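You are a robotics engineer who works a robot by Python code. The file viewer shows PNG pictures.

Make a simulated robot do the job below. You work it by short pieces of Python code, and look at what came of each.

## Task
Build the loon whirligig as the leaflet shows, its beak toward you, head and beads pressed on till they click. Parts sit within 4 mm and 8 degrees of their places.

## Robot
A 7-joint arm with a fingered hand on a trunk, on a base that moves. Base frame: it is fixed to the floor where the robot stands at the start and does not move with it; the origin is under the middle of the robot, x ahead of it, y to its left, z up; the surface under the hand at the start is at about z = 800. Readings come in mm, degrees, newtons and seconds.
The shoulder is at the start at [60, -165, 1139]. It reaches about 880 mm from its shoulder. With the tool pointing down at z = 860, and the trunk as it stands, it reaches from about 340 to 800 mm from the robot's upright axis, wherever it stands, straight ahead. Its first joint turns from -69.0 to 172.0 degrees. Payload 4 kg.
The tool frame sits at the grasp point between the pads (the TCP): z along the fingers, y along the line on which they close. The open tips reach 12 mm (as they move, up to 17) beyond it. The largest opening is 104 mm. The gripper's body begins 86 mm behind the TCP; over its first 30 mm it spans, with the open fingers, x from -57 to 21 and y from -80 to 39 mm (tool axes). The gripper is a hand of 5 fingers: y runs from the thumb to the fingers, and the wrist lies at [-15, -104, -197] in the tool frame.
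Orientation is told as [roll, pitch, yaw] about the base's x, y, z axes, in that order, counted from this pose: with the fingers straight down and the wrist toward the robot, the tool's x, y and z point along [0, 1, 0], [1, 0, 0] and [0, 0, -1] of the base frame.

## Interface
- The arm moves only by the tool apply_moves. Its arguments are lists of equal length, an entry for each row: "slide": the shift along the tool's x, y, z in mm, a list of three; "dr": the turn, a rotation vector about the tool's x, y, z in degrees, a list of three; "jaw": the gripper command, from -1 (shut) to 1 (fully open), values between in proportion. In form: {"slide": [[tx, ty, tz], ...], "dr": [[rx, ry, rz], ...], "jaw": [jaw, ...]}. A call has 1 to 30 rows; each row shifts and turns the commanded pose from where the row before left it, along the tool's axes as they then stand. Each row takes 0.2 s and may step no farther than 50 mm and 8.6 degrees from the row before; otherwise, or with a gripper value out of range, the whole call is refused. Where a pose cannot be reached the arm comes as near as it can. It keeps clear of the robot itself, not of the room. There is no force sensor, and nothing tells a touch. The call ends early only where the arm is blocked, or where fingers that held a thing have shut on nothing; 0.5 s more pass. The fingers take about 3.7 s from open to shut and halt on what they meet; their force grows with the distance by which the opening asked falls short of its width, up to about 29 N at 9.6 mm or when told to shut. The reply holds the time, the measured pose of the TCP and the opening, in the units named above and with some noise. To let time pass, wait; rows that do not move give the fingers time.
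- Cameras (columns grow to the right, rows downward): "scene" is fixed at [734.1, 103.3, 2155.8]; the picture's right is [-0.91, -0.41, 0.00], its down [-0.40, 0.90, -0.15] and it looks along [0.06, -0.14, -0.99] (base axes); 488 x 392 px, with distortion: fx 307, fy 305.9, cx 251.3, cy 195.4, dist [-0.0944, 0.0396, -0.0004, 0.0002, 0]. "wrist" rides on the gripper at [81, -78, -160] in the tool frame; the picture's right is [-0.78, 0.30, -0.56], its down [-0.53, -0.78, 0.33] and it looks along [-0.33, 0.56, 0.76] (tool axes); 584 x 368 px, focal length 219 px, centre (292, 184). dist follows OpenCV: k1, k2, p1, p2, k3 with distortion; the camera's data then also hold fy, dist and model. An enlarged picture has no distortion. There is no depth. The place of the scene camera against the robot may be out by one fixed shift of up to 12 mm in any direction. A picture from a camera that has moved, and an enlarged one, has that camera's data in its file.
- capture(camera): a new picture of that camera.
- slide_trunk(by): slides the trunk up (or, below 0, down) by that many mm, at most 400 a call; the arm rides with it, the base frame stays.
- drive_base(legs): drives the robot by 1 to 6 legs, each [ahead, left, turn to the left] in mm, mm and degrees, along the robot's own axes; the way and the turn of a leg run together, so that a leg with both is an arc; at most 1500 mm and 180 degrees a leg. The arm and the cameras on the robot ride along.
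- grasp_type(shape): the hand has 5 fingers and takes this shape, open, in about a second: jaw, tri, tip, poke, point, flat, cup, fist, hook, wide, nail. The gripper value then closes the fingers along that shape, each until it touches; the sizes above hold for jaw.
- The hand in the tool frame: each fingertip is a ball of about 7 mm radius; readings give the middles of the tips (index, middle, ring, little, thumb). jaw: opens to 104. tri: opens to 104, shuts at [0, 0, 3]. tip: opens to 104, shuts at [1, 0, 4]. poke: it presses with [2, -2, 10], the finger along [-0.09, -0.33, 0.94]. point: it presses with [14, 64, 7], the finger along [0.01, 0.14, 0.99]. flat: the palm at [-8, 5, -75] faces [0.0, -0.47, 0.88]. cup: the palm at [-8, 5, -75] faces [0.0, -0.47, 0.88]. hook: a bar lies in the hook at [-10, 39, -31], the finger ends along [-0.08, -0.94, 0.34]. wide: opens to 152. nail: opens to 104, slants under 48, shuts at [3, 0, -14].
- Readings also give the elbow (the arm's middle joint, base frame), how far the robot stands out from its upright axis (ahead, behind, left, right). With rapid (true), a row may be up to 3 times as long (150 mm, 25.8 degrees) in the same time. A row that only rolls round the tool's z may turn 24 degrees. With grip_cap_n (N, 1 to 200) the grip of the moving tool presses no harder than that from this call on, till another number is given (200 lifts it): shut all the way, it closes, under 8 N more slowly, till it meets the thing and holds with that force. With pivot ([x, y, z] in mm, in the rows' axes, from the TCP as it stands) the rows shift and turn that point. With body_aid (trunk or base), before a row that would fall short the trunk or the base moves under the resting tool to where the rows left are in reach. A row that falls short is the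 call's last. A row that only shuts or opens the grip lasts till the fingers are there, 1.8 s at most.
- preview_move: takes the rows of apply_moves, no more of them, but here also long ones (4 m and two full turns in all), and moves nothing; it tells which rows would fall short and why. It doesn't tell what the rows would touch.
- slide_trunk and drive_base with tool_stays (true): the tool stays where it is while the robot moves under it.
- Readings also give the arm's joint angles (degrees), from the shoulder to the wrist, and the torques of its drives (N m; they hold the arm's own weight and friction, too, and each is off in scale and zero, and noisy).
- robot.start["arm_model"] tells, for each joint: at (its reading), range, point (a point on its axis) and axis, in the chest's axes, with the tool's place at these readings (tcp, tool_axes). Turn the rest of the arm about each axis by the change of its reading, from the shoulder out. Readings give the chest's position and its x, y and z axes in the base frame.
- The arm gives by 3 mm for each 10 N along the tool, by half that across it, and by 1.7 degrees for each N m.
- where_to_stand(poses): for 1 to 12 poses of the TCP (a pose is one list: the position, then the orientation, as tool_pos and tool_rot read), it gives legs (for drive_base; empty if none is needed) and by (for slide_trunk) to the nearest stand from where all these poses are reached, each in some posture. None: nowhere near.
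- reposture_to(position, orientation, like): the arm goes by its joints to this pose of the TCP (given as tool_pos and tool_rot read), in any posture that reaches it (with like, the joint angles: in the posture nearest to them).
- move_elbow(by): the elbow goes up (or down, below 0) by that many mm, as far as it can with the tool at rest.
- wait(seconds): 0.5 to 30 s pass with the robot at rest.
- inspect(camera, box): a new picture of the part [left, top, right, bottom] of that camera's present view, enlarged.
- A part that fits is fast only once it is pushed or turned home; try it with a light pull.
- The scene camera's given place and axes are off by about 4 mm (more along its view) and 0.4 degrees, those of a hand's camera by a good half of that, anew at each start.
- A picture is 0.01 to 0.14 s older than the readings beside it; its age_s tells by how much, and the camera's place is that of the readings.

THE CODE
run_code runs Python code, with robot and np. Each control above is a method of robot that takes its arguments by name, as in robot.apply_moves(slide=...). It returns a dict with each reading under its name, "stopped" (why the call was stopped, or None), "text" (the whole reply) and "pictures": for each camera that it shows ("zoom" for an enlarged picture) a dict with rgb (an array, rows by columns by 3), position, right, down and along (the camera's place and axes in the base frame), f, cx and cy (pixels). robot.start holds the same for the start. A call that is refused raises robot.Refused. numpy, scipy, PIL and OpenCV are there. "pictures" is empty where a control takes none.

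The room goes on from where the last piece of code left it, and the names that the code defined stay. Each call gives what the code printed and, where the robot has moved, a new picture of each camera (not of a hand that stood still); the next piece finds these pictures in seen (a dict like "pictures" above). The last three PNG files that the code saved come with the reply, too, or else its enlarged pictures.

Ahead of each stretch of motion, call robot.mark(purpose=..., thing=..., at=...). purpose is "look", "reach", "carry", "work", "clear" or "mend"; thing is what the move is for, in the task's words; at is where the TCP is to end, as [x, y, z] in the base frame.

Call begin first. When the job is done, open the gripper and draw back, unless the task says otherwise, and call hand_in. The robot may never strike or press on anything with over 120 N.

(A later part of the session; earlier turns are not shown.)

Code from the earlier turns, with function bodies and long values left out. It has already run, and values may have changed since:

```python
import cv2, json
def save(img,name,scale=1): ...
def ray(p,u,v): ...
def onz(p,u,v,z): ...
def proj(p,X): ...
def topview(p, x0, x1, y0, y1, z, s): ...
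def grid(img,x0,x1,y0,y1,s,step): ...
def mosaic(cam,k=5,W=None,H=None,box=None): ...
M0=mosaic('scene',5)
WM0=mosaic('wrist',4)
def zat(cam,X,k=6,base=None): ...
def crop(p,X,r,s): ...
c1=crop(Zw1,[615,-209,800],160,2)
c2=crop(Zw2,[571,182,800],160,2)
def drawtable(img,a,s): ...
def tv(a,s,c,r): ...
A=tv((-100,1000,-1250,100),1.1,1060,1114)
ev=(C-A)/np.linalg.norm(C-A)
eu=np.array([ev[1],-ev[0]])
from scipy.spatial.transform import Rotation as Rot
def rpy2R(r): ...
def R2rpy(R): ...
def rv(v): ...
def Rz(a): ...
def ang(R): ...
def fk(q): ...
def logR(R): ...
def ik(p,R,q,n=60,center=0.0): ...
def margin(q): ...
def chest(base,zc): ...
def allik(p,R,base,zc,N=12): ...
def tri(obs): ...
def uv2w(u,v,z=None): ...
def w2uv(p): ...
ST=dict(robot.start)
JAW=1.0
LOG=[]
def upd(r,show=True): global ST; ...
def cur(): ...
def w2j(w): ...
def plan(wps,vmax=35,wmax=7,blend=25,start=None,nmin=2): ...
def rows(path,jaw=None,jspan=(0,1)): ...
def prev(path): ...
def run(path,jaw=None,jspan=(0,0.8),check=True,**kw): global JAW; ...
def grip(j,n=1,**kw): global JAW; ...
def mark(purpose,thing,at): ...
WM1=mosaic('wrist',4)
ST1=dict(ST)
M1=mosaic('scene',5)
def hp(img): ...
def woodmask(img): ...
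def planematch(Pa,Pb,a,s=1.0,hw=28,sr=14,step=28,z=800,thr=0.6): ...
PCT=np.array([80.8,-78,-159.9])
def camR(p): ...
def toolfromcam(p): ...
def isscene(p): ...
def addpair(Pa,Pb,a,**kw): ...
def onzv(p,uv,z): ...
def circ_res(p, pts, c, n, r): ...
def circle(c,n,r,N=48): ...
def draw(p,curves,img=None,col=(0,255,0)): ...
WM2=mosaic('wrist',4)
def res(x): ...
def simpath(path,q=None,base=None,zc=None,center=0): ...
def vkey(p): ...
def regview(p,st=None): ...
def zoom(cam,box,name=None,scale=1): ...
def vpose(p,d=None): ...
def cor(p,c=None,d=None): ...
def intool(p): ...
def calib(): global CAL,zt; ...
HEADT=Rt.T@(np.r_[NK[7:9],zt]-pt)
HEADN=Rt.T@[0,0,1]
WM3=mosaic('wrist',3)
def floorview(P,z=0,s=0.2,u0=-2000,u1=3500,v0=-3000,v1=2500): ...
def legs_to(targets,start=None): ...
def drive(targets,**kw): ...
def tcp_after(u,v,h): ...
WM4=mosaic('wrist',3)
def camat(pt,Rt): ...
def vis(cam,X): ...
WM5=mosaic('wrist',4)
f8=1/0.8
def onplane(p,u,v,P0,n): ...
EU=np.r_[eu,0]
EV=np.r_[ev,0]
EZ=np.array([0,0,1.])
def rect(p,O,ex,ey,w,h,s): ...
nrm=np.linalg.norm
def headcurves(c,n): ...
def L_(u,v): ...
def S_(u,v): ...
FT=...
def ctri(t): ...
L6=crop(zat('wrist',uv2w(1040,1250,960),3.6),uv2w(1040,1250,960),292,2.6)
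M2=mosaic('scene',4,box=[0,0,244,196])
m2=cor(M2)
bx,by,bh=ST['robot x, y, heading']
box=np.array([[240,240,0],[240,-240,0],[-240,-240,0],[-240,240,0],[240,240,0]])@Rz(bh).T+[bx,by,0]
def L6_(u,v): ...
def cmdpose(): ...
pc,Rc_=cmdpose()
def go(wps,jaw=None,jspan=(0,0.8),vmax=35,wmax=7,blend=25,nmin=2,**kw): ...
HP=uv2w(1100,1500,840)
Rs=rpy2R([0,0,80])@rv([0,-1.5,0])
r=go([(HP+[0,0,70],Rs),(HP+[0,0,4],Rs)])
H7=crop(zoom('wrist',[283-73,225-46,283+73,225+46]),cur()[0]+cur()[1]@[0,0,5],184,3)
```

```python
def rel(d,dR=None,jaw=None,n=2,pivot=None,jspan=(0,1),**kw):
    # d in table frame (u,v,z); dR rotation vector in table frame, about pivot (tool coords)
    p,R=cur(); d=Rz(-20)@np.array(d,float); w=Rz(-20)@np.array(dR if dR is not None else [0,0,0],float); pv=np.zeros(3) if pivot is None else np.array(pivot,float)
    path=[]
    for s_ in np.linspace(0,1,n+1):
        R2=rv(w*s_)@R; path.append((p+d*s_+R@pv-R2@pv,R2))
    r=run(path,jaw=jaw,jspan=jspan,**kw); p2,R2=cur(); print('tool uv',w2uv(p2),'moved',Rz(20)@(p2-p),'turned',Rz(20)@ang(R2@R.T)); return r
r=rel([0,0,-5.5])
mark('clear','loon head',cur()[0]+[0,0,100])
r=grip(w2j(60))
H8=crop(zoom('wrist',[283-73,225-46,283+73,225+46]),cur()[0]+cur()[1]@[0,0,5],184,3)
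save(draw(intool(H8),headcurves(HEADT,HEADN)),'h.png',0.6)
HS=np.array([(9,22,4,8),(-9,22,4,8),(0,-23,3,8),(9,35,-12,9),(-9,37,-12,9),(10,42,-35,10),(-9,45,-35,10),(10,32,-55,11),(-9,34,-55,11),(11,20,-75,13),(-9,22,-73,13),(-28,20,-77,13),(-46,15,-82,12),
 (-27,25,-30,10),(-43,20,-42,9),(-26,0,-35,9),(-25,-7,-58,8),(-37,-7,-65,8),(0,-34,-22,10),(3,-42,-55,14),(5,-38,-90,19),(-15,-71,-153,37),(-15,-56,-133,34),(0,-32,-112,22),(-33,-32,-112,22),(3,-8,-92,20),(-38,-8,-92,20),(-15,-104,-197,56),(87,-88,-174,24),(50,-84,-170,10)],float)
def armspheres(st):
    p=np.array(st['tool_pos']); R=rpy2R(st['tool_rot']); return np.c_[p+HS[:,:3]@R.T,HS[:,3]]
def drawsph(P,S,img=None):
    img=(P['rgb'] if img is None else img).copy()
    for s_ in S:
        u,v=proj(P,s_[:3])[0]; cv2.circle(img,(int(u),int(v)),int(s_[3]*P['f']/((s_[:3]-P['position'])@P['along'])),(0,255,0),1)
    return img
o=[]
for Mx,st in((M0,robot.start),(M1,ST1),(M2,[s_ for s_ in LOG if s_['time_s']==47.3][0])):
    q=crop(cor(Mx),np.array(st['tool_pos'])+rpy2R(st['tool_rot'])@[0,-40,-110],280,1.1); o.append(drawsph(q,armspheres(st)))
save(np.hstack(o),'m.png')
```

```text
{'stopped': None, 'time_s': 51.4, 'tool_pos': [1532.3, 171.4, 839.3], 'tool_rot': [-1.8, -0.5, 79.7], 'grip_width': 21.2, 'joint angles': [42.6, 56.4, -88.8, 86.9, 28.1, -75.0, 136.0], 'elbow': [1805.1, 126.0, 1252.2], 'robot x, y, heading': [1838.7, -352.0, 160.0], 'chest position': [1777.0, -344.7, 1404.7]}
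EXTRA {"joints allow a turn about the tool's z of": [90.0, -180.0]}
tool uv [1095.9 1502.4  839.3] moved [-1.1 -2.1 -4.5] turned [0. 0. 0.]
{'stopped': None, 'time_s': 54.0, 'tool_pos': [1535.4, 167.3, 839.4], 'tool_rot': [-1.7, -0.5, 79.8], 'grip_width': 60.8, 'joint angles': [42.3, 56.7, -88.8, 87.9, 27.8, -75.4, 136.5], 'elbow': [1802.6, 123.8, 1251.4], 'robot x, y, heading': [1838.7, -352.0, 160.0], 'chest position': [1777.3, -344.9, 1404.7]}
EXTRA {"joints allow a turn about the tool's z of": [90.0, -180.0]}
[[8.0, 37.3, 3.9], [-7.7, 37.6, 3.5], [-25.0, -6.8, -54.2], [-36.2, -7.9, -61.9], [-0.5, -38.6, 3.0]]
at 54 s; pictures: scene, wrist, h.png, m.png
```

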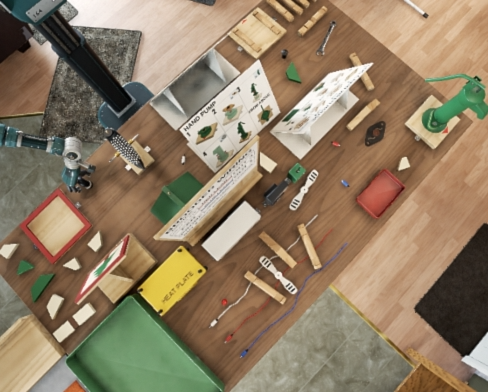

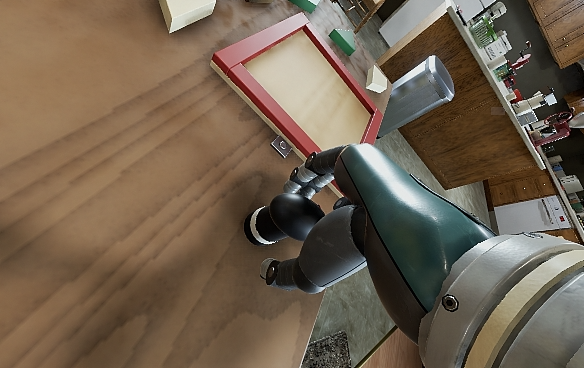

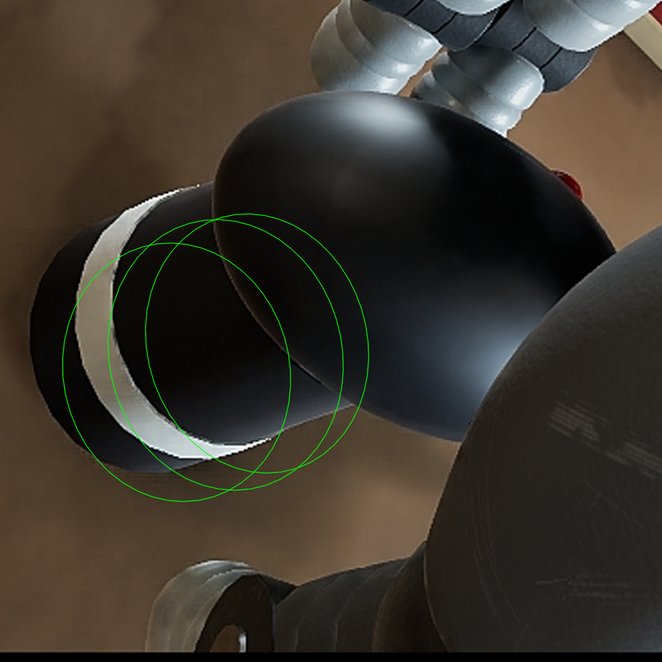

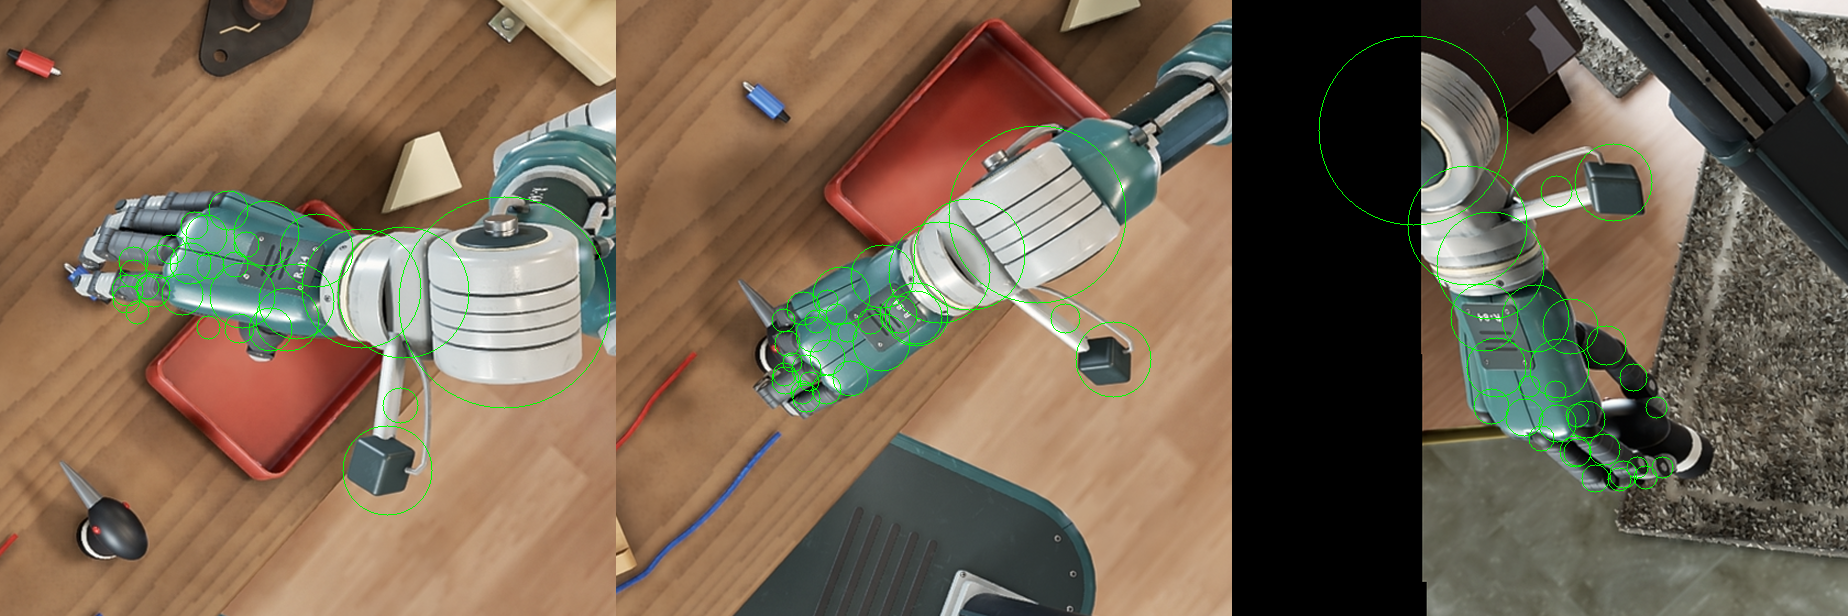

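```python
from scipy.spatial import cKDTree
def quad(p0,p1,p2,st=8):
    p0,p1,p2=map(lambda x:np.array(x,float),(p0,p1,p2)); a=np.linspace(0,1,int(nrm(p1-p0)/st)+2); b=np.linspace(0,1,int(nrm(p2-p0)/st)+2)
    return (p0+a[:,None,None]*(p1-p0)+b[None,:,None]*(p2-p0)).reshape(-1,3)
def trian(p0,p1,p2,n=25):
    p0,p1,p2=map(lambda x:np.array(x,float),(p0,p1,p2)); return np.array([p0+(p1-p0)*i/n+(p2-p0)*j/n for i in range(n+1) for j in range(n+1-i)])
def boxp(u0,u1,v0,v1,z1,z0=800):
    return np.vstack([quad((u0,v0,z1),(u1,v0,z1),(u0,v1,z1)),quad((u0,v0,z0),(u1,v0,z0),(u0,v0,z1)),quad((u0,v1,z0),(u1,v1,z0),(u0,v1,z1)),quad((u0,v0,z0),(u0,v1,z0),(u0,v0,z1)),quad((u1,v0,z0),(u1,v1,z0),(u1,v0,z1))])
def cylp(p0,p1,r_):
    p0=np.array(p0,float);p1=np.array(p1,float); return np.vstack([circle(p0+(p1-p0)*t,p1-p0,r_,16) for t in np.linspace(0,1,int(nrm(p1-p0)/5)+2)])
ENV=dict(table=quad((0,0,800),(1190,0,800),(0,2065,800),6),
 leaf=np.vstack([quad((1182,612,803),(1182,1038,803),(1033,612,1060)),trian((1180,950,803),(1000,950,803),(1075,950,985)),trian((1180,700,803),(1000,700,803),(1075,700,985))]),
 pleaf=np.vstack([quad((708,632,803),(708,1054,803),(860,632,1060)),trian((710,965,803),(890,965,803),(815,965,985))]),
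 cleaf=np.vstack([quad((668,315,803),(668,738,803),(520,315,1060)),trian((665,650,803),(487,650,803),(560,650,985))]),
 brood=quad((580,880,810),(580,1392,810),(640,880,1100)),
 roof=np.vstack([quad((630,1135,805),(805,1135,805),(630,1260,880)),quad((630,1385,805),(805,1385,805),(630,1260,880))]),
 loon=np.vstack([cylp((940,1254.5,962),(1110,1254.5,960),30),cylp((870,1254.5,985),(940,1254.5,970),15),cylp((1094,1254.5,960),(1094,1254.5,1005),18),cylp((1094,1254.5,1005),(1094,1254.5,1018),4),cylp((1110,1254.5,955),(1128,1254.5,955),18),cylp((1019,1254.5,820),(1019,1254.5,940),9),boxp(949,1089,1204,1305,822)]),
 axle=np.vstack([cylp((1019,1173,960.5),(1019,1336,960.5),3),cylp((1019,1208,960.5),(1019,1301,960.5),8)]),
 sample=np.vstack([quad((785,1515,825),(785,1770,825),(680,1515,1070)),boxp(610,790,1510,1770,830)]),frame=boxp(935,1185,1605,1860,825),
 head=np.vstack([cylp((1095,1503,800),(1095,1503,877),22),cylp((1095,1503,858),(1165,1515,858),6)]),
 fan=boxp(420,475,865,990,945),probe=np.vstack([boxp(420,475,775,840,860),cylp((442,810,860),(442,810,968),4)]),thermo=boxp(415,515,1055,1320,915),heat=boxp(420,575,1370,1625,950),
 bin=boxp(15,580,1670,2060,900),gable=np.vstack([quad((170,1090,825),(170,1122,825),(270,1090,868)),quad((370,1090,825),(370,1122,825),(270,1090,868)),trian((170,1122,815),(370,1122,815),(270,1122,868))]),
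 log1=cylp((97,1243,814),(297,1273,814),15),log2=cylp((90,1040,814),(273,962,814),15),tray=boxp(30,170,500,705,825),pump=cylp((150,150,800),(150,150,1170),70))
def T2W(P): P=np.atleast_2d(P); return np.c_[A+np.outer(P[:,0],eu)+np.outer(P[:,1],ev),P[:,2]]
def mkenv():
    global KD,LBL
    KD=cKDTree(np.vstack([T2W(v) for v in ENV.values()])); LBL=np.concatenate([[k_]*len(v) for k_,v in ENV.items()])
mkenv()
def clear(S):
    d,i=KD.query(S[:,:3]); d=d-S[:,3]; j=np.argmin(d); return round(float(d[j]),1),int(j),str(LBL[i[j]])
def hs(p,R,skip=0): return np.c_[p+HS[skip:,:3]@R.T,HS[skip:,3]]
def armS(P):
    return np.array([np.r_[P[5]+(P[3]-P[5])*t,45] for t in np.linspace(0.15,0.9,7)]+[np.r_[P[3],72]]+[np.r_[P[3]+(P[1]-P[3])*t,55] for t in (0.25,0.5,0.75)])
def avec(th,ph=0): th,ph=np.radians([th,ph]); return np.array([np.sin(th)*np.cos(ph),-np.sin(ph),np.cos(th)*np.cos(ph)])
def frameR(a_t,a_w,y_w):
    yt=np.array([0,1.,0]); yt-=a_t*(a_t@yt); yt/=nrm(yt); y_w=y_w-a_w*(a_w@y_w); y_w/=nrm(y_w)
    return np.array([a_w,y_w,np.cross(a_w,y_w)]).T@np.array([a_t,yt,np.cross(a_t,yt)])
def Rins(side,th,roll,ph=0):
    # roll: direction of the thumb side (-y): 0 = toward the robot (+u), 90 = up
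    return frameR(avec(th,ph),EV*side,-(np.cos(np.radians(roll))*EU+np.sin(np.radians(roll))*EZ))
print('roll ',list(range(-120,181,20)))
for th in (-20,0,20,30,40,45,50,55):
    print(th,[int(clear(hs(uv2w(1019,1150,960.5),Rins(1,th,ro),5))[0]) for ro in range(-120,181,20)])
for ro in (-60,0,60,90,130):
    R=Rins(1,45,ro); print(ro,'x_tool',Rz(20)@R[:,0]*10,'wrist',w2uv(uv2w(1019,1150,960.5)+R@[-15,-104,-197]),'cam',w2uv(uv2w(1019,1150,960.5)+R@PCT))
```

```text
roll  [-120, -100, -80, -60, -40, -20, 0, 20, 40, 60, 80, 100, 120, 140, 160, 180]
-20 [-35, -35, -35, -36, -20, -16, -19, -30, -32, -10, -11, -12, 1, 3, -8, -3]
0 [-14, -49, -52, -50, -52, -39, -29, -27, -30, -35, -43, -9, 2, 10, 32, 22]
20 [8, 11, -22, -45, -46, -45, -53, -32, -31, -30, -30, -33, -29, 4, 24, 15]
30 [-10, -4, -12, -30, -33, -33, -40, -31, -29, -20, -18, -25, -33, -8, 20, 0]
40 [-19, -20, -17, -42, -49, -39, -26, -35, -27, -10, -14, -12, -21, -22, 8, 1]
45 [-16, -17, -20, -49, -51, -51, -24, -37, -23, -10, -11, -12, -11, -25, 4, 6]
50 [-8, -8, -22, -53, -41, -47, -36, -40, -16, -7, -5, -4, -7, -17, 4, 13]
55 [-20, 3, -24, -49, -32, -37, -48, -42, -8, -1, 3, 5, 1, -6, 8, 20]
-60 x_tool [-6.1  7.1 -3.5] wrist [ 959.5 1000.1  806.1] cam [ 910.6 1094.1  807.8]
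0 x_tool [ 0.   7.1 -7.1] wrist [1123.  1000.1  831.8] cam [1097.  1094.1  790.3]
60 x_tool [ 6.1  7.1 -3.5] wrist [1182.5 1000.1  986.2] cam [1205.4 1094.1  942.9]
90 x_tool [ 7.1  7.1 -0. ] wrist [1147.7 1000.1 1064.5] cam [1189.2 1094.1 1038.5]
130 x_tool [5.4 7.1 4.5] wrist [1050.7 1000.1 1122.9] cam [1099.2 1094.1 1129.7]
at 54 s; pictures: none, as the robot has not moved
```

```python
GP=np.array([0,0,3.5])
rolls=list(range(0,211,15))
print('roll      ',rolls)
for ph in (0,12):
  for th in (-50,-45,-40,-30,-20,-10,0,10,20,45,55):
    a_=avec(th,ph); low=(HS[3:,:3]-GP)@a_+HS[3:,3]
    print(ph,th,'low',round(low.max()),[int(clear(hs(uv2w(1019,1156,960.5)-Rins(1,th,ro,ph)@GP,Rins(1,th,ro,ph),5))[0]) for ro in rolls])
Z=zat('scene',cur()[0]+[0,0,70],4); save(Z['rgb'],'z.png',3)
```

```text
roll       [0, 15, 30, 45, 60, 75, 90, 105, 120, 135, 150, 165, 180, 195, 210]
0 -50 low 13 [23, 15, 2, -2, 18, -4, -49, -54, -39, -9, 15, -26, -52, -31, -24]
0 -45 low 7 [14, 5, 2, -15, 2, 0, -47, -48, -33, -7, 4, -15, -47, -42, -32]
0 -40 low 3 [7, -4, -2, -12, -12, 6, -36, -40, -27, -7, -8, -7, -35, -53, -42]
0 -30 low 0 [-5, -18, -24, -4, -16, -14, -10, -21, -14, -13, -19, -18, -8, -31, -45]
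0 -20 low -2 [-20, -24, -27, -25, -9, -8, -21, -5, 0, 7, -5, -8, -3, -2, -18]
0 -10 low -5 [-27, -30, -27, -31, -39, -18, -6, -10, -12, 13, 20, 10, 8, 13, 9]
0 0 low -6 [-30, -29, -27, -34, -35, -49, -26, -1, 2, 4, 26, 32, 22, 18, 22]
0 10 low -5 [-37, -33, -27, -26, -31, -33, -47, -33, -7, 13, 28, 26, 31, 21, 18]
0 20 low -2 [-52, -31, -27, -31, -30, -33, -28, -36, -29, -5, 20, 19, 14, 16, -3]
0 45 low 4 [-26, -50, -27, -16, -7, -8, -8, -8, -8, -21, -11, 13, 7, -31, -33]
0 55 low 7 [-50, -53, -18, 0, 3, 6, 9, 9, 6, 2, 0, 17, 22, -25, -52]
12 -50 low 8 [34, 30, 31, 23, 28, 17, -27, -36, -46, -29, 7, -20, -51, -26, -31]
12 -45 low 3 [27, 23, 20, 20, 17, 22, -25, -44, -51, -31, 4, -9, -47, -35, -26]
12 -40 low -2 [20, 16, 9, 19, 10, 20, -18, -50, -51, -30, 1, 3, -35, -46, -29]
12 -30 low -5 [7, 5, -7, -4, 16, 3, 2, -41, -42, -28, -5, -5, -8, -39, -49]
12 -20 low -6 [-2, -3, -13, -24, -6, 9, 4, -10, -30, -24, -12, -18, -17, -11, -37]
12 -10 low -7 [-7, -7, -13, -26, -28, -7, 10, 12, -10, -18, -10, -13, -19, -17, -9]
12 0 low -8 [-20, -11, -12, -18, -29, -32, -7, 18, 20, -8, -11, -2, -11, -17, -13]
12 10 low -7 [-26, -17, -12, -12, -18, -28, -32, -8, 17, 17, -9, -11, -2, -12, -17]
12 20 low -6 [-31, -24, -13, -12, -9, -14, -26, -28, -5, 18, 10, -18, -18, -9, -16]
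12 45 low -1 [-43, -23, -5, 0, 3, 5, 4, 1, 0, -3, 13, 33, -15, -54, -48]
12 55 low 12 [-51, -29, 6, 12, 16, 15, 15, 15, 14, 11, 17, 33, 8, -37, -44]
at 54 s; pictures: z.png
```

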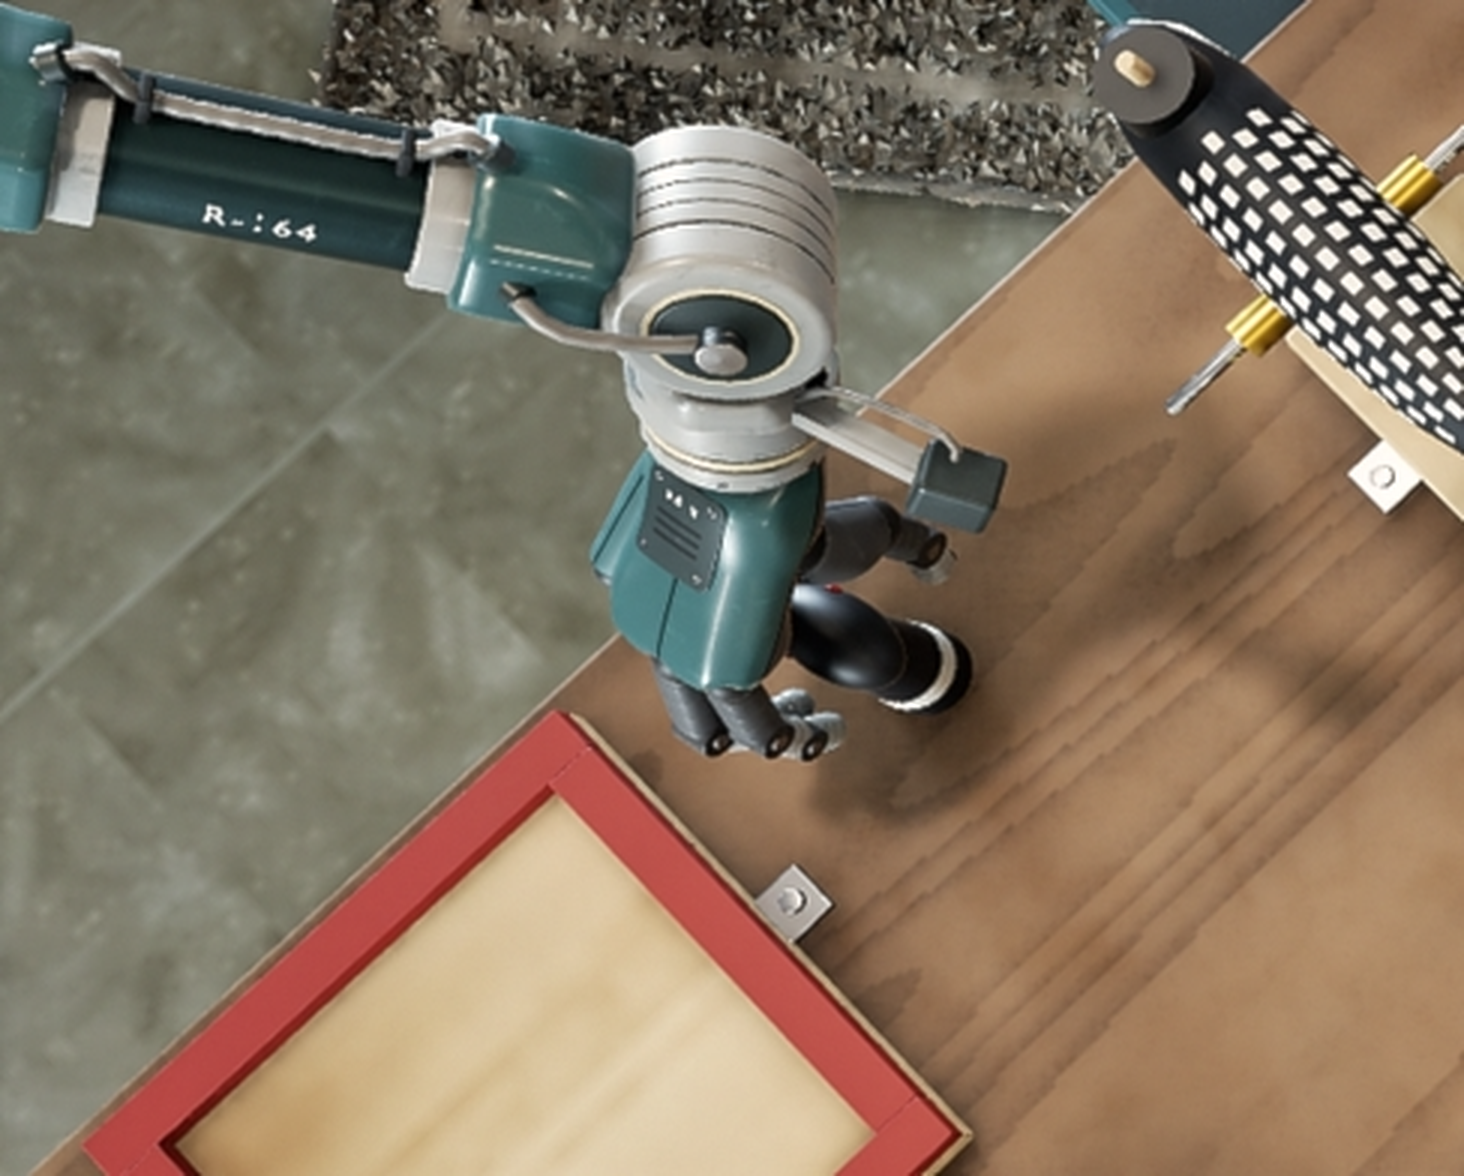

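```python
def selfmotion(p,R,base,zc,q0):
    c,Rc=chest(base,zc); pp=Rc.T@(p-c); RR=Rc.T@R
    q,e=ik(pp,RR,q0,center=15)
    if e>1: return []
    out=[q]
    for sg in (1,-1):
        qq=q.copy(); last=None
        for i in range(14):
            pq,_,P,Ax=fk(qq); J=np.vstack([np.cross(Ax,pq-P).T,300*Ax.T]); nv=np.linalg.svd(J)[2][-1]
            if last is None: nv=nv*np.sign(nv[2])*sg
            elif nv@last<0: nv=-nv
            last=nv; qq,e=ik(pp,RR,qq+nv*12,n=8)
            if e>1 or margin(qq)<3: break
            out=out+[qq] if sg>0 else [qq]+out
    return [(q_,c+fk(q_)[2]@Rc.T) for q_ in out]
QN=np.array([60,40,-70,70,30,-80,80.])
for ro in (155,170):
  R=Rins(1,0,ro); p=uv2w(1019,1153,960.5); print('roll',ro,R2rpy(R),'wrist',w2uv(p+R@[-15,-104,-197]),clear(hs(p,R,5)))
  for b in [(1400,650,160),(1400,800,160),(1400,950,160),(1450,800,160),(1450,950,160),(1420,750,190),(1450,850,200),(1450,700,200),(1420,950,200)]:
    sols=allik(p,R,(*uv2w(b[0],b[1]),b[2]),1400,N=8)
    for q in sols[:2]:
        sm=selfmotion(p,R,(*uv2w(b[0],b[1]),b[2]),1400,q)
        print(b,np.round(q),round(margin(q)),[(int(q_[2]),int(clear(armS(P))[0])) for q_,P in sm[::4]])
```

```text
roll 155 [ 90.   25.  -20.1] wrist [918.4 956.  990.9] (29.5, 22, 'pleaf')
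(1400, 650, 160) [  24.    1.   28.   56.  -83.  -96. -144.] 19 [(-3, -34), (25, -27), (56, -38), (87, -18)]
(1400, 650, 160) [29. -6. 46. 56. 80. 86. 36.] 17 [(-3, -34), (25, -27), (55, -38), (86, -19), (115, 16), (143, 34)]
(1400, 800, 160) [  21.  -15.   25.   63.  -91. -105. -140.] 8 [(17, -34)]
(1400, 800, 160) [ 21. -15.  25.  63.  88. 105.  40.] 8 [(17, -34)]
(1400, 950, 160) [  68.    3. -136.   54.  -81.  113.  113.] 2 [(-143, 33)]
(1400, 950, 160) [  67.    3. -136.   54.   99. -113.  -67.] 2 [(-143, 33)]
(1450, 800, 160) [  66.   17. -131.   47.   81. -110.  -85.] 5 [(-139, 12)]
(1450, 950, 160) [  65.   -3. -139.   35.   98. -115.  -81.] 0 [(-139, 5)]
(1420, 750, 190) [  45.   -6.  104.   73. -131.  -66. -137.] 17 [(39, -31), (66, -34), (95, -34), (121, 12)]
(1420, 750, 190) [38. -7. 93. 73. 62. 73. 38.] 16 [(39, -30), (67, -35), (95, -34), (121, 12), (143, 30)]
(1450, 850, 200) [ 55.  -3. 119.  73.  37.  68.  52.] 20 [(52, -32), (81, -29), (109, -23), (134, 21)]
(1450, 850, 200) [  56.   60. -120.   73.   91. -101.  -68.] 14 [(-138, 27), (-102, 33)]
(1450, 700, 200) [16. 10. 74. 64. 94. 89. 32.] 26 [(44, -33), (70, -33), (96, -35), (121, -1), (142, 35)]
(1450, 700, 200) [  16.   71.  -74.   64.   68. -100.  -84.] 15 [(-137, 31), (-100, 34), (-62, 19)]
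(1420, 950, 200) [  62.   51. -125.   77.  -79.  103.  124.] 12 [(-142, 21), (-107, 28)]
(1420, 950, 200) [  61.   51. -125.   77.  101. -103.  -56.] 12 [(-141, 21), (-106, 28)]
roll 170 [ 90.   10.  -20.1] wrist [914.  956.  963.8] (27.9, 22, 'pleaf')
(1400, 650, 160) [30. -2. 42. 46. 77. 94. 31.] 21 [(7, -33), (37, -42), (69, -34), (101, -14), (131, 12)]
(1400, 650, 160) [  27.    1.   33.   46.  -94.  -98. -150.] 17 [(3, -32), (34, -41), (66, -35), (97, -16)]
(1400, 800, 160) [  25.  -16.   35.   54. -105. -106. -147.] 7 [(27, -31)]
(1400, 800, 160) [ 26. -17.  36.  54.  74. 105.  33.] 6 [(26, -31)]
(1450, 800, 160) [  40.  -14.   54.   34. -119. -104. -138.] 9 [(30, -29), (64, -32), (99, -26)]
(1450, 800, 160) [ 45. -17.  72.  34.  44. 100.  45.] 6 [(32, -29), (66, -32), (100, -25), (134, -6)]
(1420, 750, 190) [36. -4. 93. 65. 54. 80. 32.] 19 [(46, -37), (75, -37), (103, -30), (130, 17)]
(1420, 750, 190) [  34.   -4.   89.   65. -123.  -82. -149.] 19 [(44, -35), (73, -38), (102, -32)]
(1450, 850, 200) [36. -5. 91. 65. 59. 90. 33.] 18 [(57, -33), (86, -41), (115, -22), (142, 21)]
(1450, 850, 200) [  55.   55. -126.   65.  -83.  106.   98.] 9 [(-143, 30)]
(1450, 700, 200) [ 34.  13. 105.  56.  52.  76.  33.] 36 [(42, -32), (69, -41), (97, -31), (124, -11)]
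(1450, 700, 200) [  40.   64. -115.   56.   86.  -98.  -96.] 17 [(-142, 36), (-104, 25), (-67, 10)]
(1420, 950, 200) [ 54. -13. 116.  70.  36.  85.  49.] 10 [(68, -31), (100, -40), (130, 3)]
(1420, 950, 200) [  60.   46. -129.   70.  -72.  107.  109.] 8 [(-137, 21)]
at 54 s; pictures: none, as the robot has not moved
```

```python
def pin(P,u,v,x): 
    return onplane(intool(P),u,v,[x,0,0],np.array([1.,0,0]))
print('shut on 22: DIP',pin(WM5,926*f8,599*f8,15),'PIP',pin(WM5,979*f8,541*f8,17),'thumb IP',pin(WM5,889*f8,804*f8,9))
print('open 66: DIP',pin(WM1,1003/.85,582/.85,16),'PIP',pin(WM1,1057/.85,537/.85,18),'thumb IP',pin(WM1,921/.85,932/.85,9))
print('open 104: DIP',pin(WM0,1018/.85,569/.85,14),'PIP',pin(WM0,1058/.85,556/.85,17),'thumb IP',pin(WM0,906/.85,968/.85,9))
us=(970,940,910,690,660,635); vs=range(1150,500,-50)
for b,prel,psi in [((1580,900,160),[520,-200,1240],0),((1580,750,160),[520,-200,1240],0),((1580,750,160),[520,-200,1240],-20),((1580,600,160),[520,-200,1240],0),((1580,600,160),[520,-200,1240],-20),((1563,1116,160),[520,-100,1240],0),((1563,1116,160),[560,-100,1240],30)]:
    cam=camat(uv2w(b[0],b[1],0)+Rz(b[2])@prel,rpy2R([0,0,b[2]+psi])); print(b,psi,w2uv(cam['position']))
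    print('   '.join(''.join('#' if x else '.' for x in vis(cam,[uv2w(u,v,810) for v in vs])) for u in us))
```

```text
shut on 22: DIP [15.  29.3 -8.6] PIP [ 17.   37.6 -31.9] thumb IP [  9.  -29.5 -16.9]
open 66: DIP [16.  47.3 -9.8] PIP [ 18.   47.5 -35.8] thumb IP [  9.  -46.  -18.3]
open 104: DIP [ 14.   52.6 -11.7] PIP [ 17.   40.8 -37.7] thumb IP [  9.  -53.  -17.3]
(1580, 900, 160) 0 [1137.8 1018.6 1399.9]
##########...   ###########..   ###########..   #############   #############   #############
(1580, 750, 160) 0 [1137.8  868.6 1399.9]
#############   ..###########   ...##########   .############   #############   #############
(1580, 750, 160) -20 [1105.5  846.8 1399.9]
..#########..   .##########..   .###########.   #############   #############   #############
(1580, 600, 160) 0 [1137.8  718.6 1399.9]
..###########   .....########   ......#######   ....#########   ...##########   ...##########
(1580, 600, 160) -20 [1105.5  696.8 1399.9]
.....########   ....#########   ....#########   #############   #############   #############
(1563, 1116, 160) 0 [1121.  1134.6 1399.9]
########.....   ########.....   #########....   ############.   ###########..   ###########..
(1563, 1116, 160) 30 [1110.9 1184.4 1399.9]
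#############   #############   #############   #############   #############   #############
at 54 s; pictures: none, as the robot has not moved
```

```python
X,e=ctri([(WM4,120,264),(M0,1650+1222/1.3,50+608/1.3)]); print('pump pin',w2uv(X),e)
HS[:9]=[(9,21,4,8),(-9,21,4,8),(0,-23,3,8),(9,32,-9,9),(-9,34,-10,9),(10,39,-32,10),(-9,43,-33,10),(10,30,-55,11),(-9,33,-55,11)]; HS[18]=(0,-32,-17,10)
def basepose(prel,rpy):
    x,y,h=ST['robot x, y, heading']; return np.array([x,y,0])+Rz(h)@prel,Rz(h)@rpy2R(rpy)
def chestnow(): return np.array(ST['chest position']),Rot.from_matrix(np.array(ST['chest axes']).T).as_matrix()
def check(wps,skip=5,extra=None,center=3,**kw):
    path=plan(wps,start=cmdpose(),**kw); prev(path); q=np.array(ST['joint angles'],float); c,Rc=chestnow(); o=[]
    for p,R in path[1:]:
        q,e=ik(Rc.T@(p-c),Rc.T@R,q,center=center,n=12); P=c+fk(q)[2]@Rc.T
        o.append((clear(hs(p,R,skip)),clear(armS(P)),margin(q),clear(np.c_[p+extra[:,:3]@R.T,extra[:,3]]) if extra is not None else (999,)))
    print('hand',[int(x[0][0]) for x in o],min(x[0] for x in o)); print('arm',min(x[1] for x in o),'margin',round(min(x[2] for x in o)),'q end',q)
    if extra is not None: print('held',[int(x[3][0]) for x in o],min(x[3] for x in o))
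p,R=cur(); pe,Re=basepose([590,-80,1240],[0,-12,25])
wps=[(p+[0,0,110],R),(p+[0,0,300]-EV*100,Rz(30)@R),(pe,Re)]
check(wps)
cam=camat(pe,Re); print(w2uv(cam['position']),'   '.join(''.join('#' if x else '.' for x in vis(cam,[uv2w(u,v,810) for v in vs])) for u in us))
mark('clear','loon head',pe)
r=go(wps)
WM7=mosaic('wrist',4); save(WM7['rgb'],'w.png',0.8)
```

```text
pump pin [ 186.5  137.4 1137.1] [2.6 2.6]
23 rows: every row is in reach
hand [2, 9, 38, 70, 103, 136, 144, 149, 153, 162, 167, 167, 167, 168, 171, 177, 184, 192, 203, 214, 227, 236, 240] (2.7, 10, 'head')
arm (131.5, 0, 'loon') margin 3 q end [ 81.9  59.7 -74.4 127.3  54.5 -61.6  48.1]
[1106.7 1168.5 1380.2] ###########..   ############.   #############   #############   #############   #############
{'stopped': None, 'time_s': 59.8, 'tool_pos': [1312.2, -76.1, 1239.9], 'tool_rot': [0.0, -11.8, -175.1], 'grip_width': 60.6, 'joint angles': [80.0, 58.1, -74.2, 123.7, 54.4, -60.4, 46.1], 'elbow': [1752.5, 150.5, 1374.6], 'robot x, y, heading': [1838.7, -352.0, 160.0], 'chest position': [1777.1, -345.9, 1406.6]}
EXTRA {"joints allow a turn about the tool's z of": [140.0, -190.0]}
tool uv [ 974.1 1194.4 1239.9] err uv [ 0.9 -0.8 -0.1] rot err [ 0.1 -0.2 -0.1]
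at 60 s; pictures: scene, wrist, w.png
```

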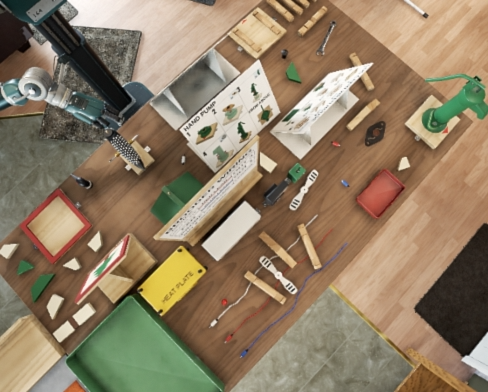

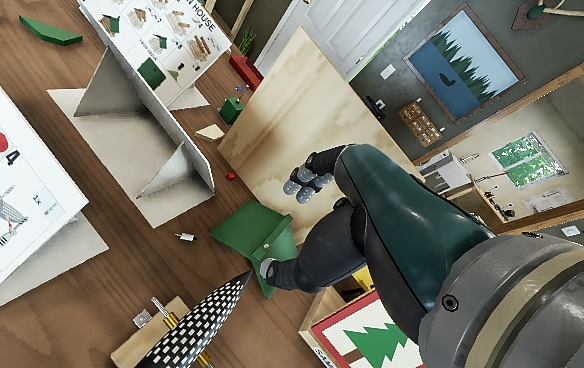

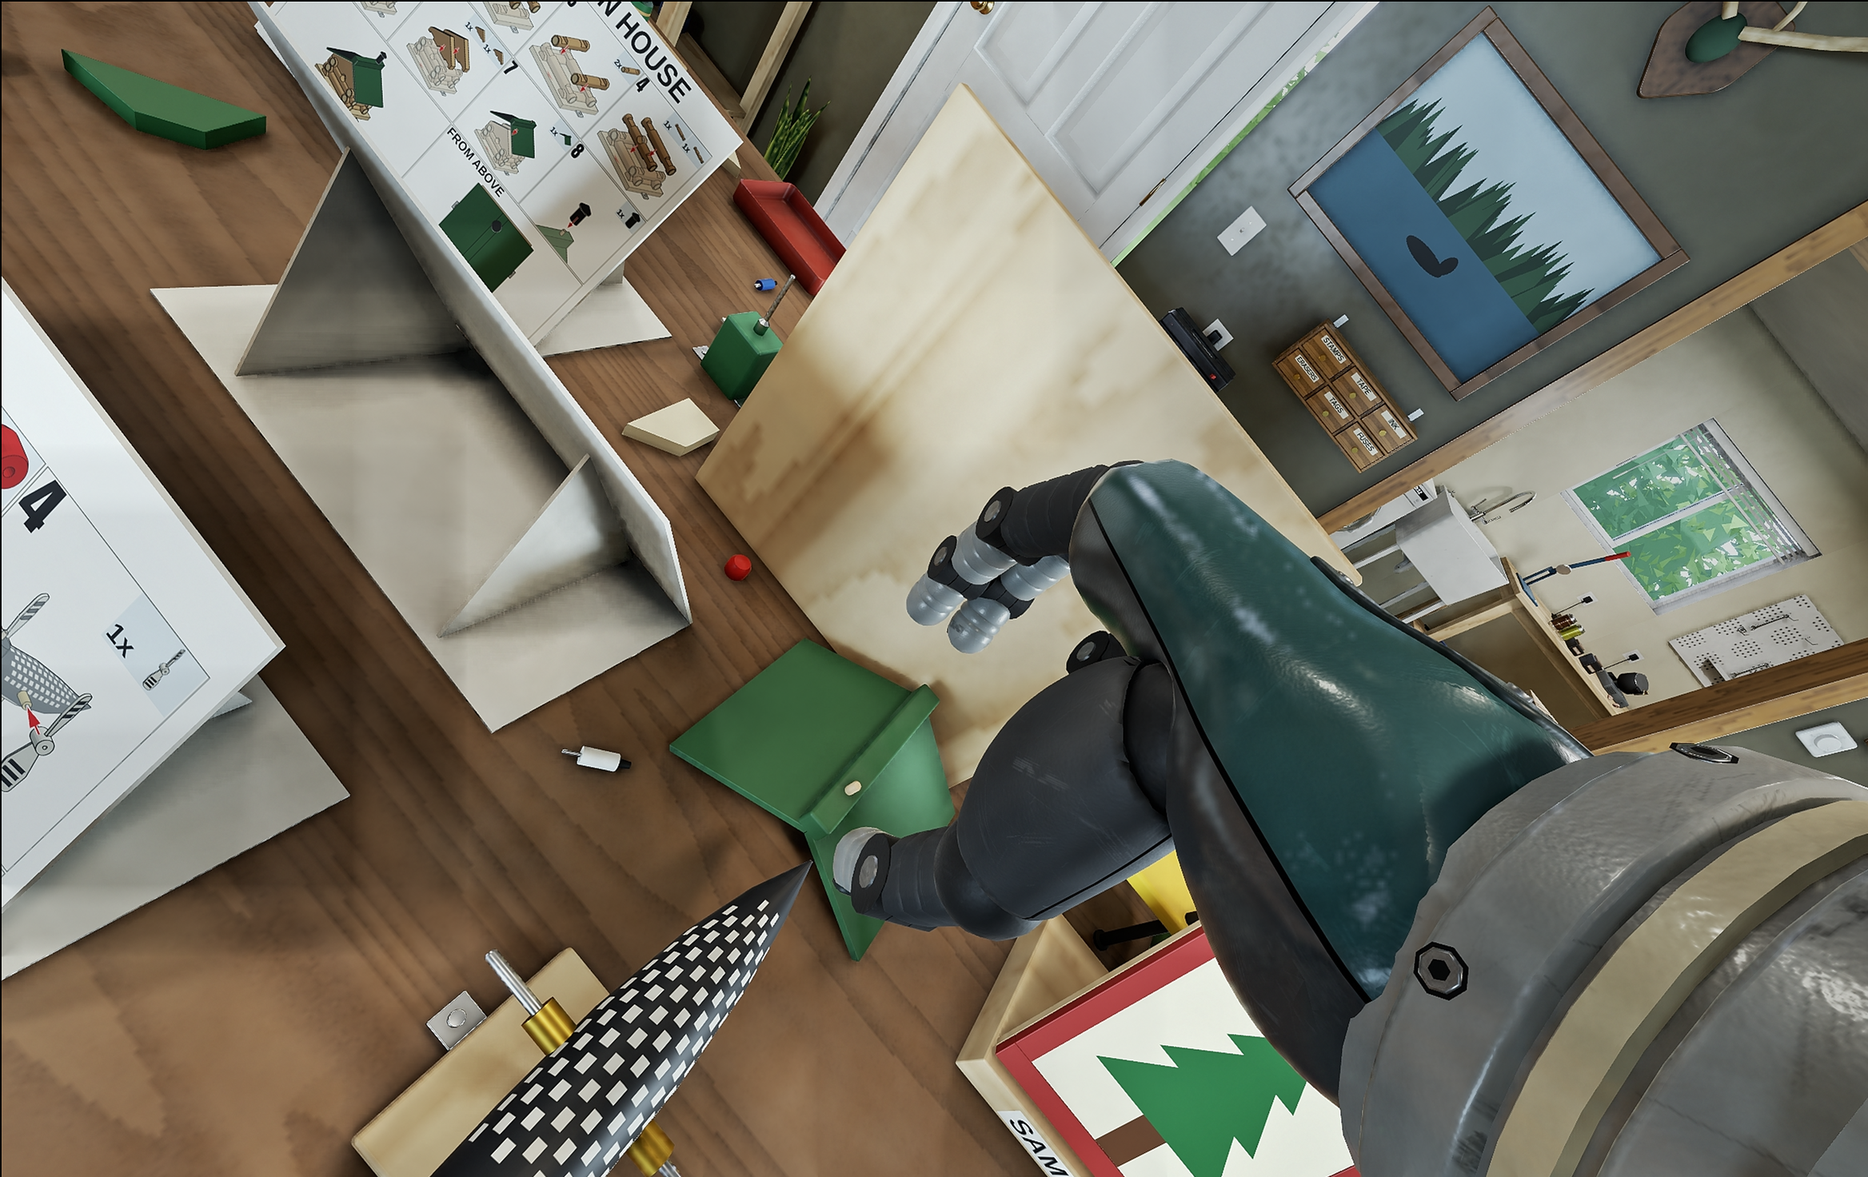

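```python
addpair(WM7,M0,(800,1800,-900,600))
def W7(u,v): return (WM7,u*f8,v*f8)
w7=cor(WM7)
print('bead',w2uv(onz(w7,738*f8,567*f8,811)))
for n,(u,v) in dict(broodBL=(696,478),pl_near=(691,622),pl_backR=(492,732),pl_backL=(151,290),fin1=(440,636),fin2=(237,374),ll_back=(349,797),roof1=(670,750),roof2=(808,642)).items(): print(n,w2uv(onz(w7,u*f8,v*f8,802)))
m1=cor(M1)
def Sv(u,v): 
    x,y=proj(m1,uv2w(u,v,800))[0]; return (M1,x,y)
def Sp(c,r_): return Sv(1300-r_/0.8,2200-c/0.8)
for n,t in dict(broodTL=[W7(963,84),Sp(1127,482)],broodTR=[W7(1360,584),Sp(598,483)],plTR=[W7(668,522),Sp(941,257)],llTR=[W7(283,646),(WM5,761*f8,123*f8)],fin1top=[W7(585,455)]).items():
    if len(t)>1: X,e=ctri(t); print(n,w2uv(X),e)
B7=crop(zat('wrist',uv2w(650,1000,811),6),uv2w(650,1000,811),150,3); save(B7['rgb'],'b.png')
save(floorview(m1,800,2.2,480,800,740,1500),'f.png')
```

```text
matches 35 [-5.6  6.   0. ]
bead [ 628.5 1025.9  811. ]
broodBL [588.1 914.7 802. ]
pl_near [ 708.2 1049.5  802. ]
pl_backR [ 901.7 1046.4  802. ]
pl_backL [890.7 626.3 802. ]
fin1 [887.6 962.6 802. ]
fin2 [881.4 709.1 802. ]
ll_back [ 990.1 1036.9  802. ]
roof1 [ 804.5 1136.1  802. ]
roof2 [ 611.4 1131.3  802. ]
broodTL [ 587.5  915.9 1260.4] [0.4 0.4]
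broodTR [ 586.6 1353.5 1258.3] [1. 1.]
plTR [ 860.4 1049.5 1066. ] [1.1 1.1]
llTR [1031.4 1036.  1065.2] [1.5 1.5]
at 60 s; pictures: b.png, f.png
```

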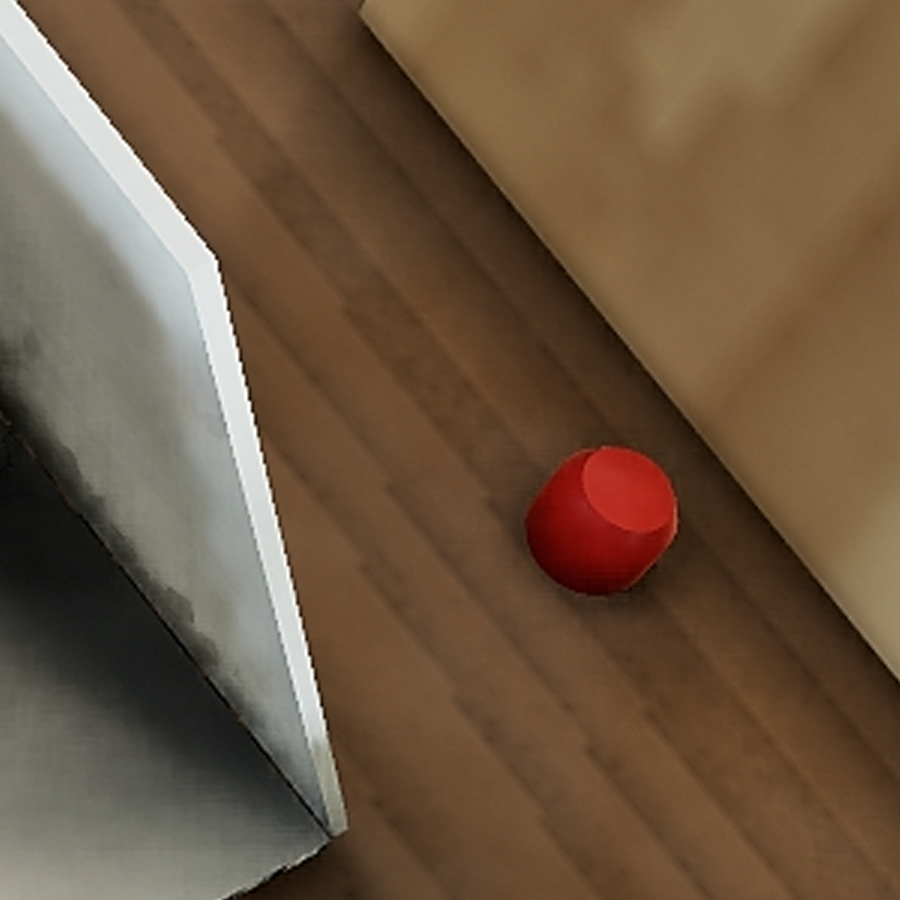

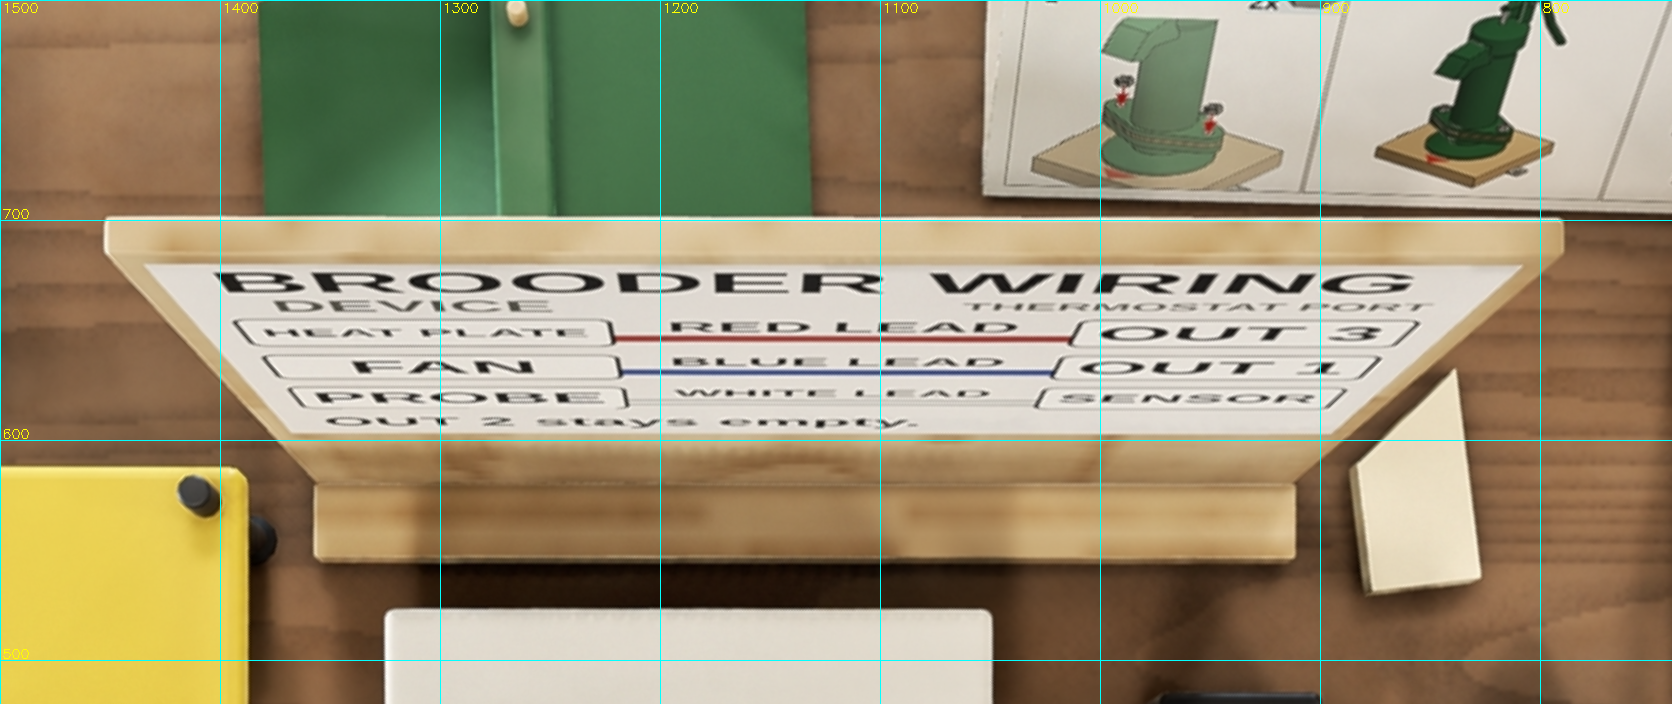

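```python
calib()
def W0_(u,v): return (WM0,u/.85,v/.85)
def W1_(u,v): return (WM1,u/.85,v/.85)
def C1(u,v): return (c1,u,v-640)
def C2(u,v): return (c2,u-640,v-640)
for n,t in dict(hub1=[W0_(793,606),C1(326,955),(WM3,468,547)],hub2=[W1_(1124,326),C2(962,964)],probeFL=[W0_(875,528),C1(135,752),(WM3,476,438)],probeFR=[W0_(932,600),C1(236,838),(WM3,561,448)],rod=[W0_(1012,474),C1(276,677),(WM3,543,377)]).items():
    X,e=ctri(t); print(n,w2uv(X),e); FT[n]=t
save(floorview(cor(M0),812,3,280,500,700,1020),'f.png')
save(floorview(cor(M0),812,3,60,400,1040,1480),'g.png')
save(np.hstack([crop(cor(WM0),ctri(FT['hub1'])[0],70,5)['rgb'],crop(cor(WM2),ctri(FT['hub2'])[0],70,5)['rgb'],crop(cor(WM2),uv2w(277,1428,810),35,10)['rgb']]),'h.png',0.9)
```

```text
CAL [-0.28, -0.01, -0.23, -0.22, -0.19, 0.02, -0.4, -3.19, 6.48, 0.08, -0.12, -0.05, 0.41] 
sd [0.43, 0.42, 1.62, 0.05, 0.05, 0.05, 1.26, 1.32, 1.84, 0.06, 0.04, 0.03, 1.64] med res 0.18328073269901002 view rms 0.40733597307221053
hub1 [366.5 831.2 823.2] [0.8 0.3 1. ]
hub2 [ 192.7 1182.8  821.4] [0.1 0.1]
probeFL [466.2 835.  820.9] [ 8.8 12.   3.3]
probeFR [431.9 795.6 860.2] [17.2 36.7 24.4]
rod [443.7 808.6 968.8] [0.3 0.3 0.6]
at 60 s; pictures: f.png, g.png, h.png
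```

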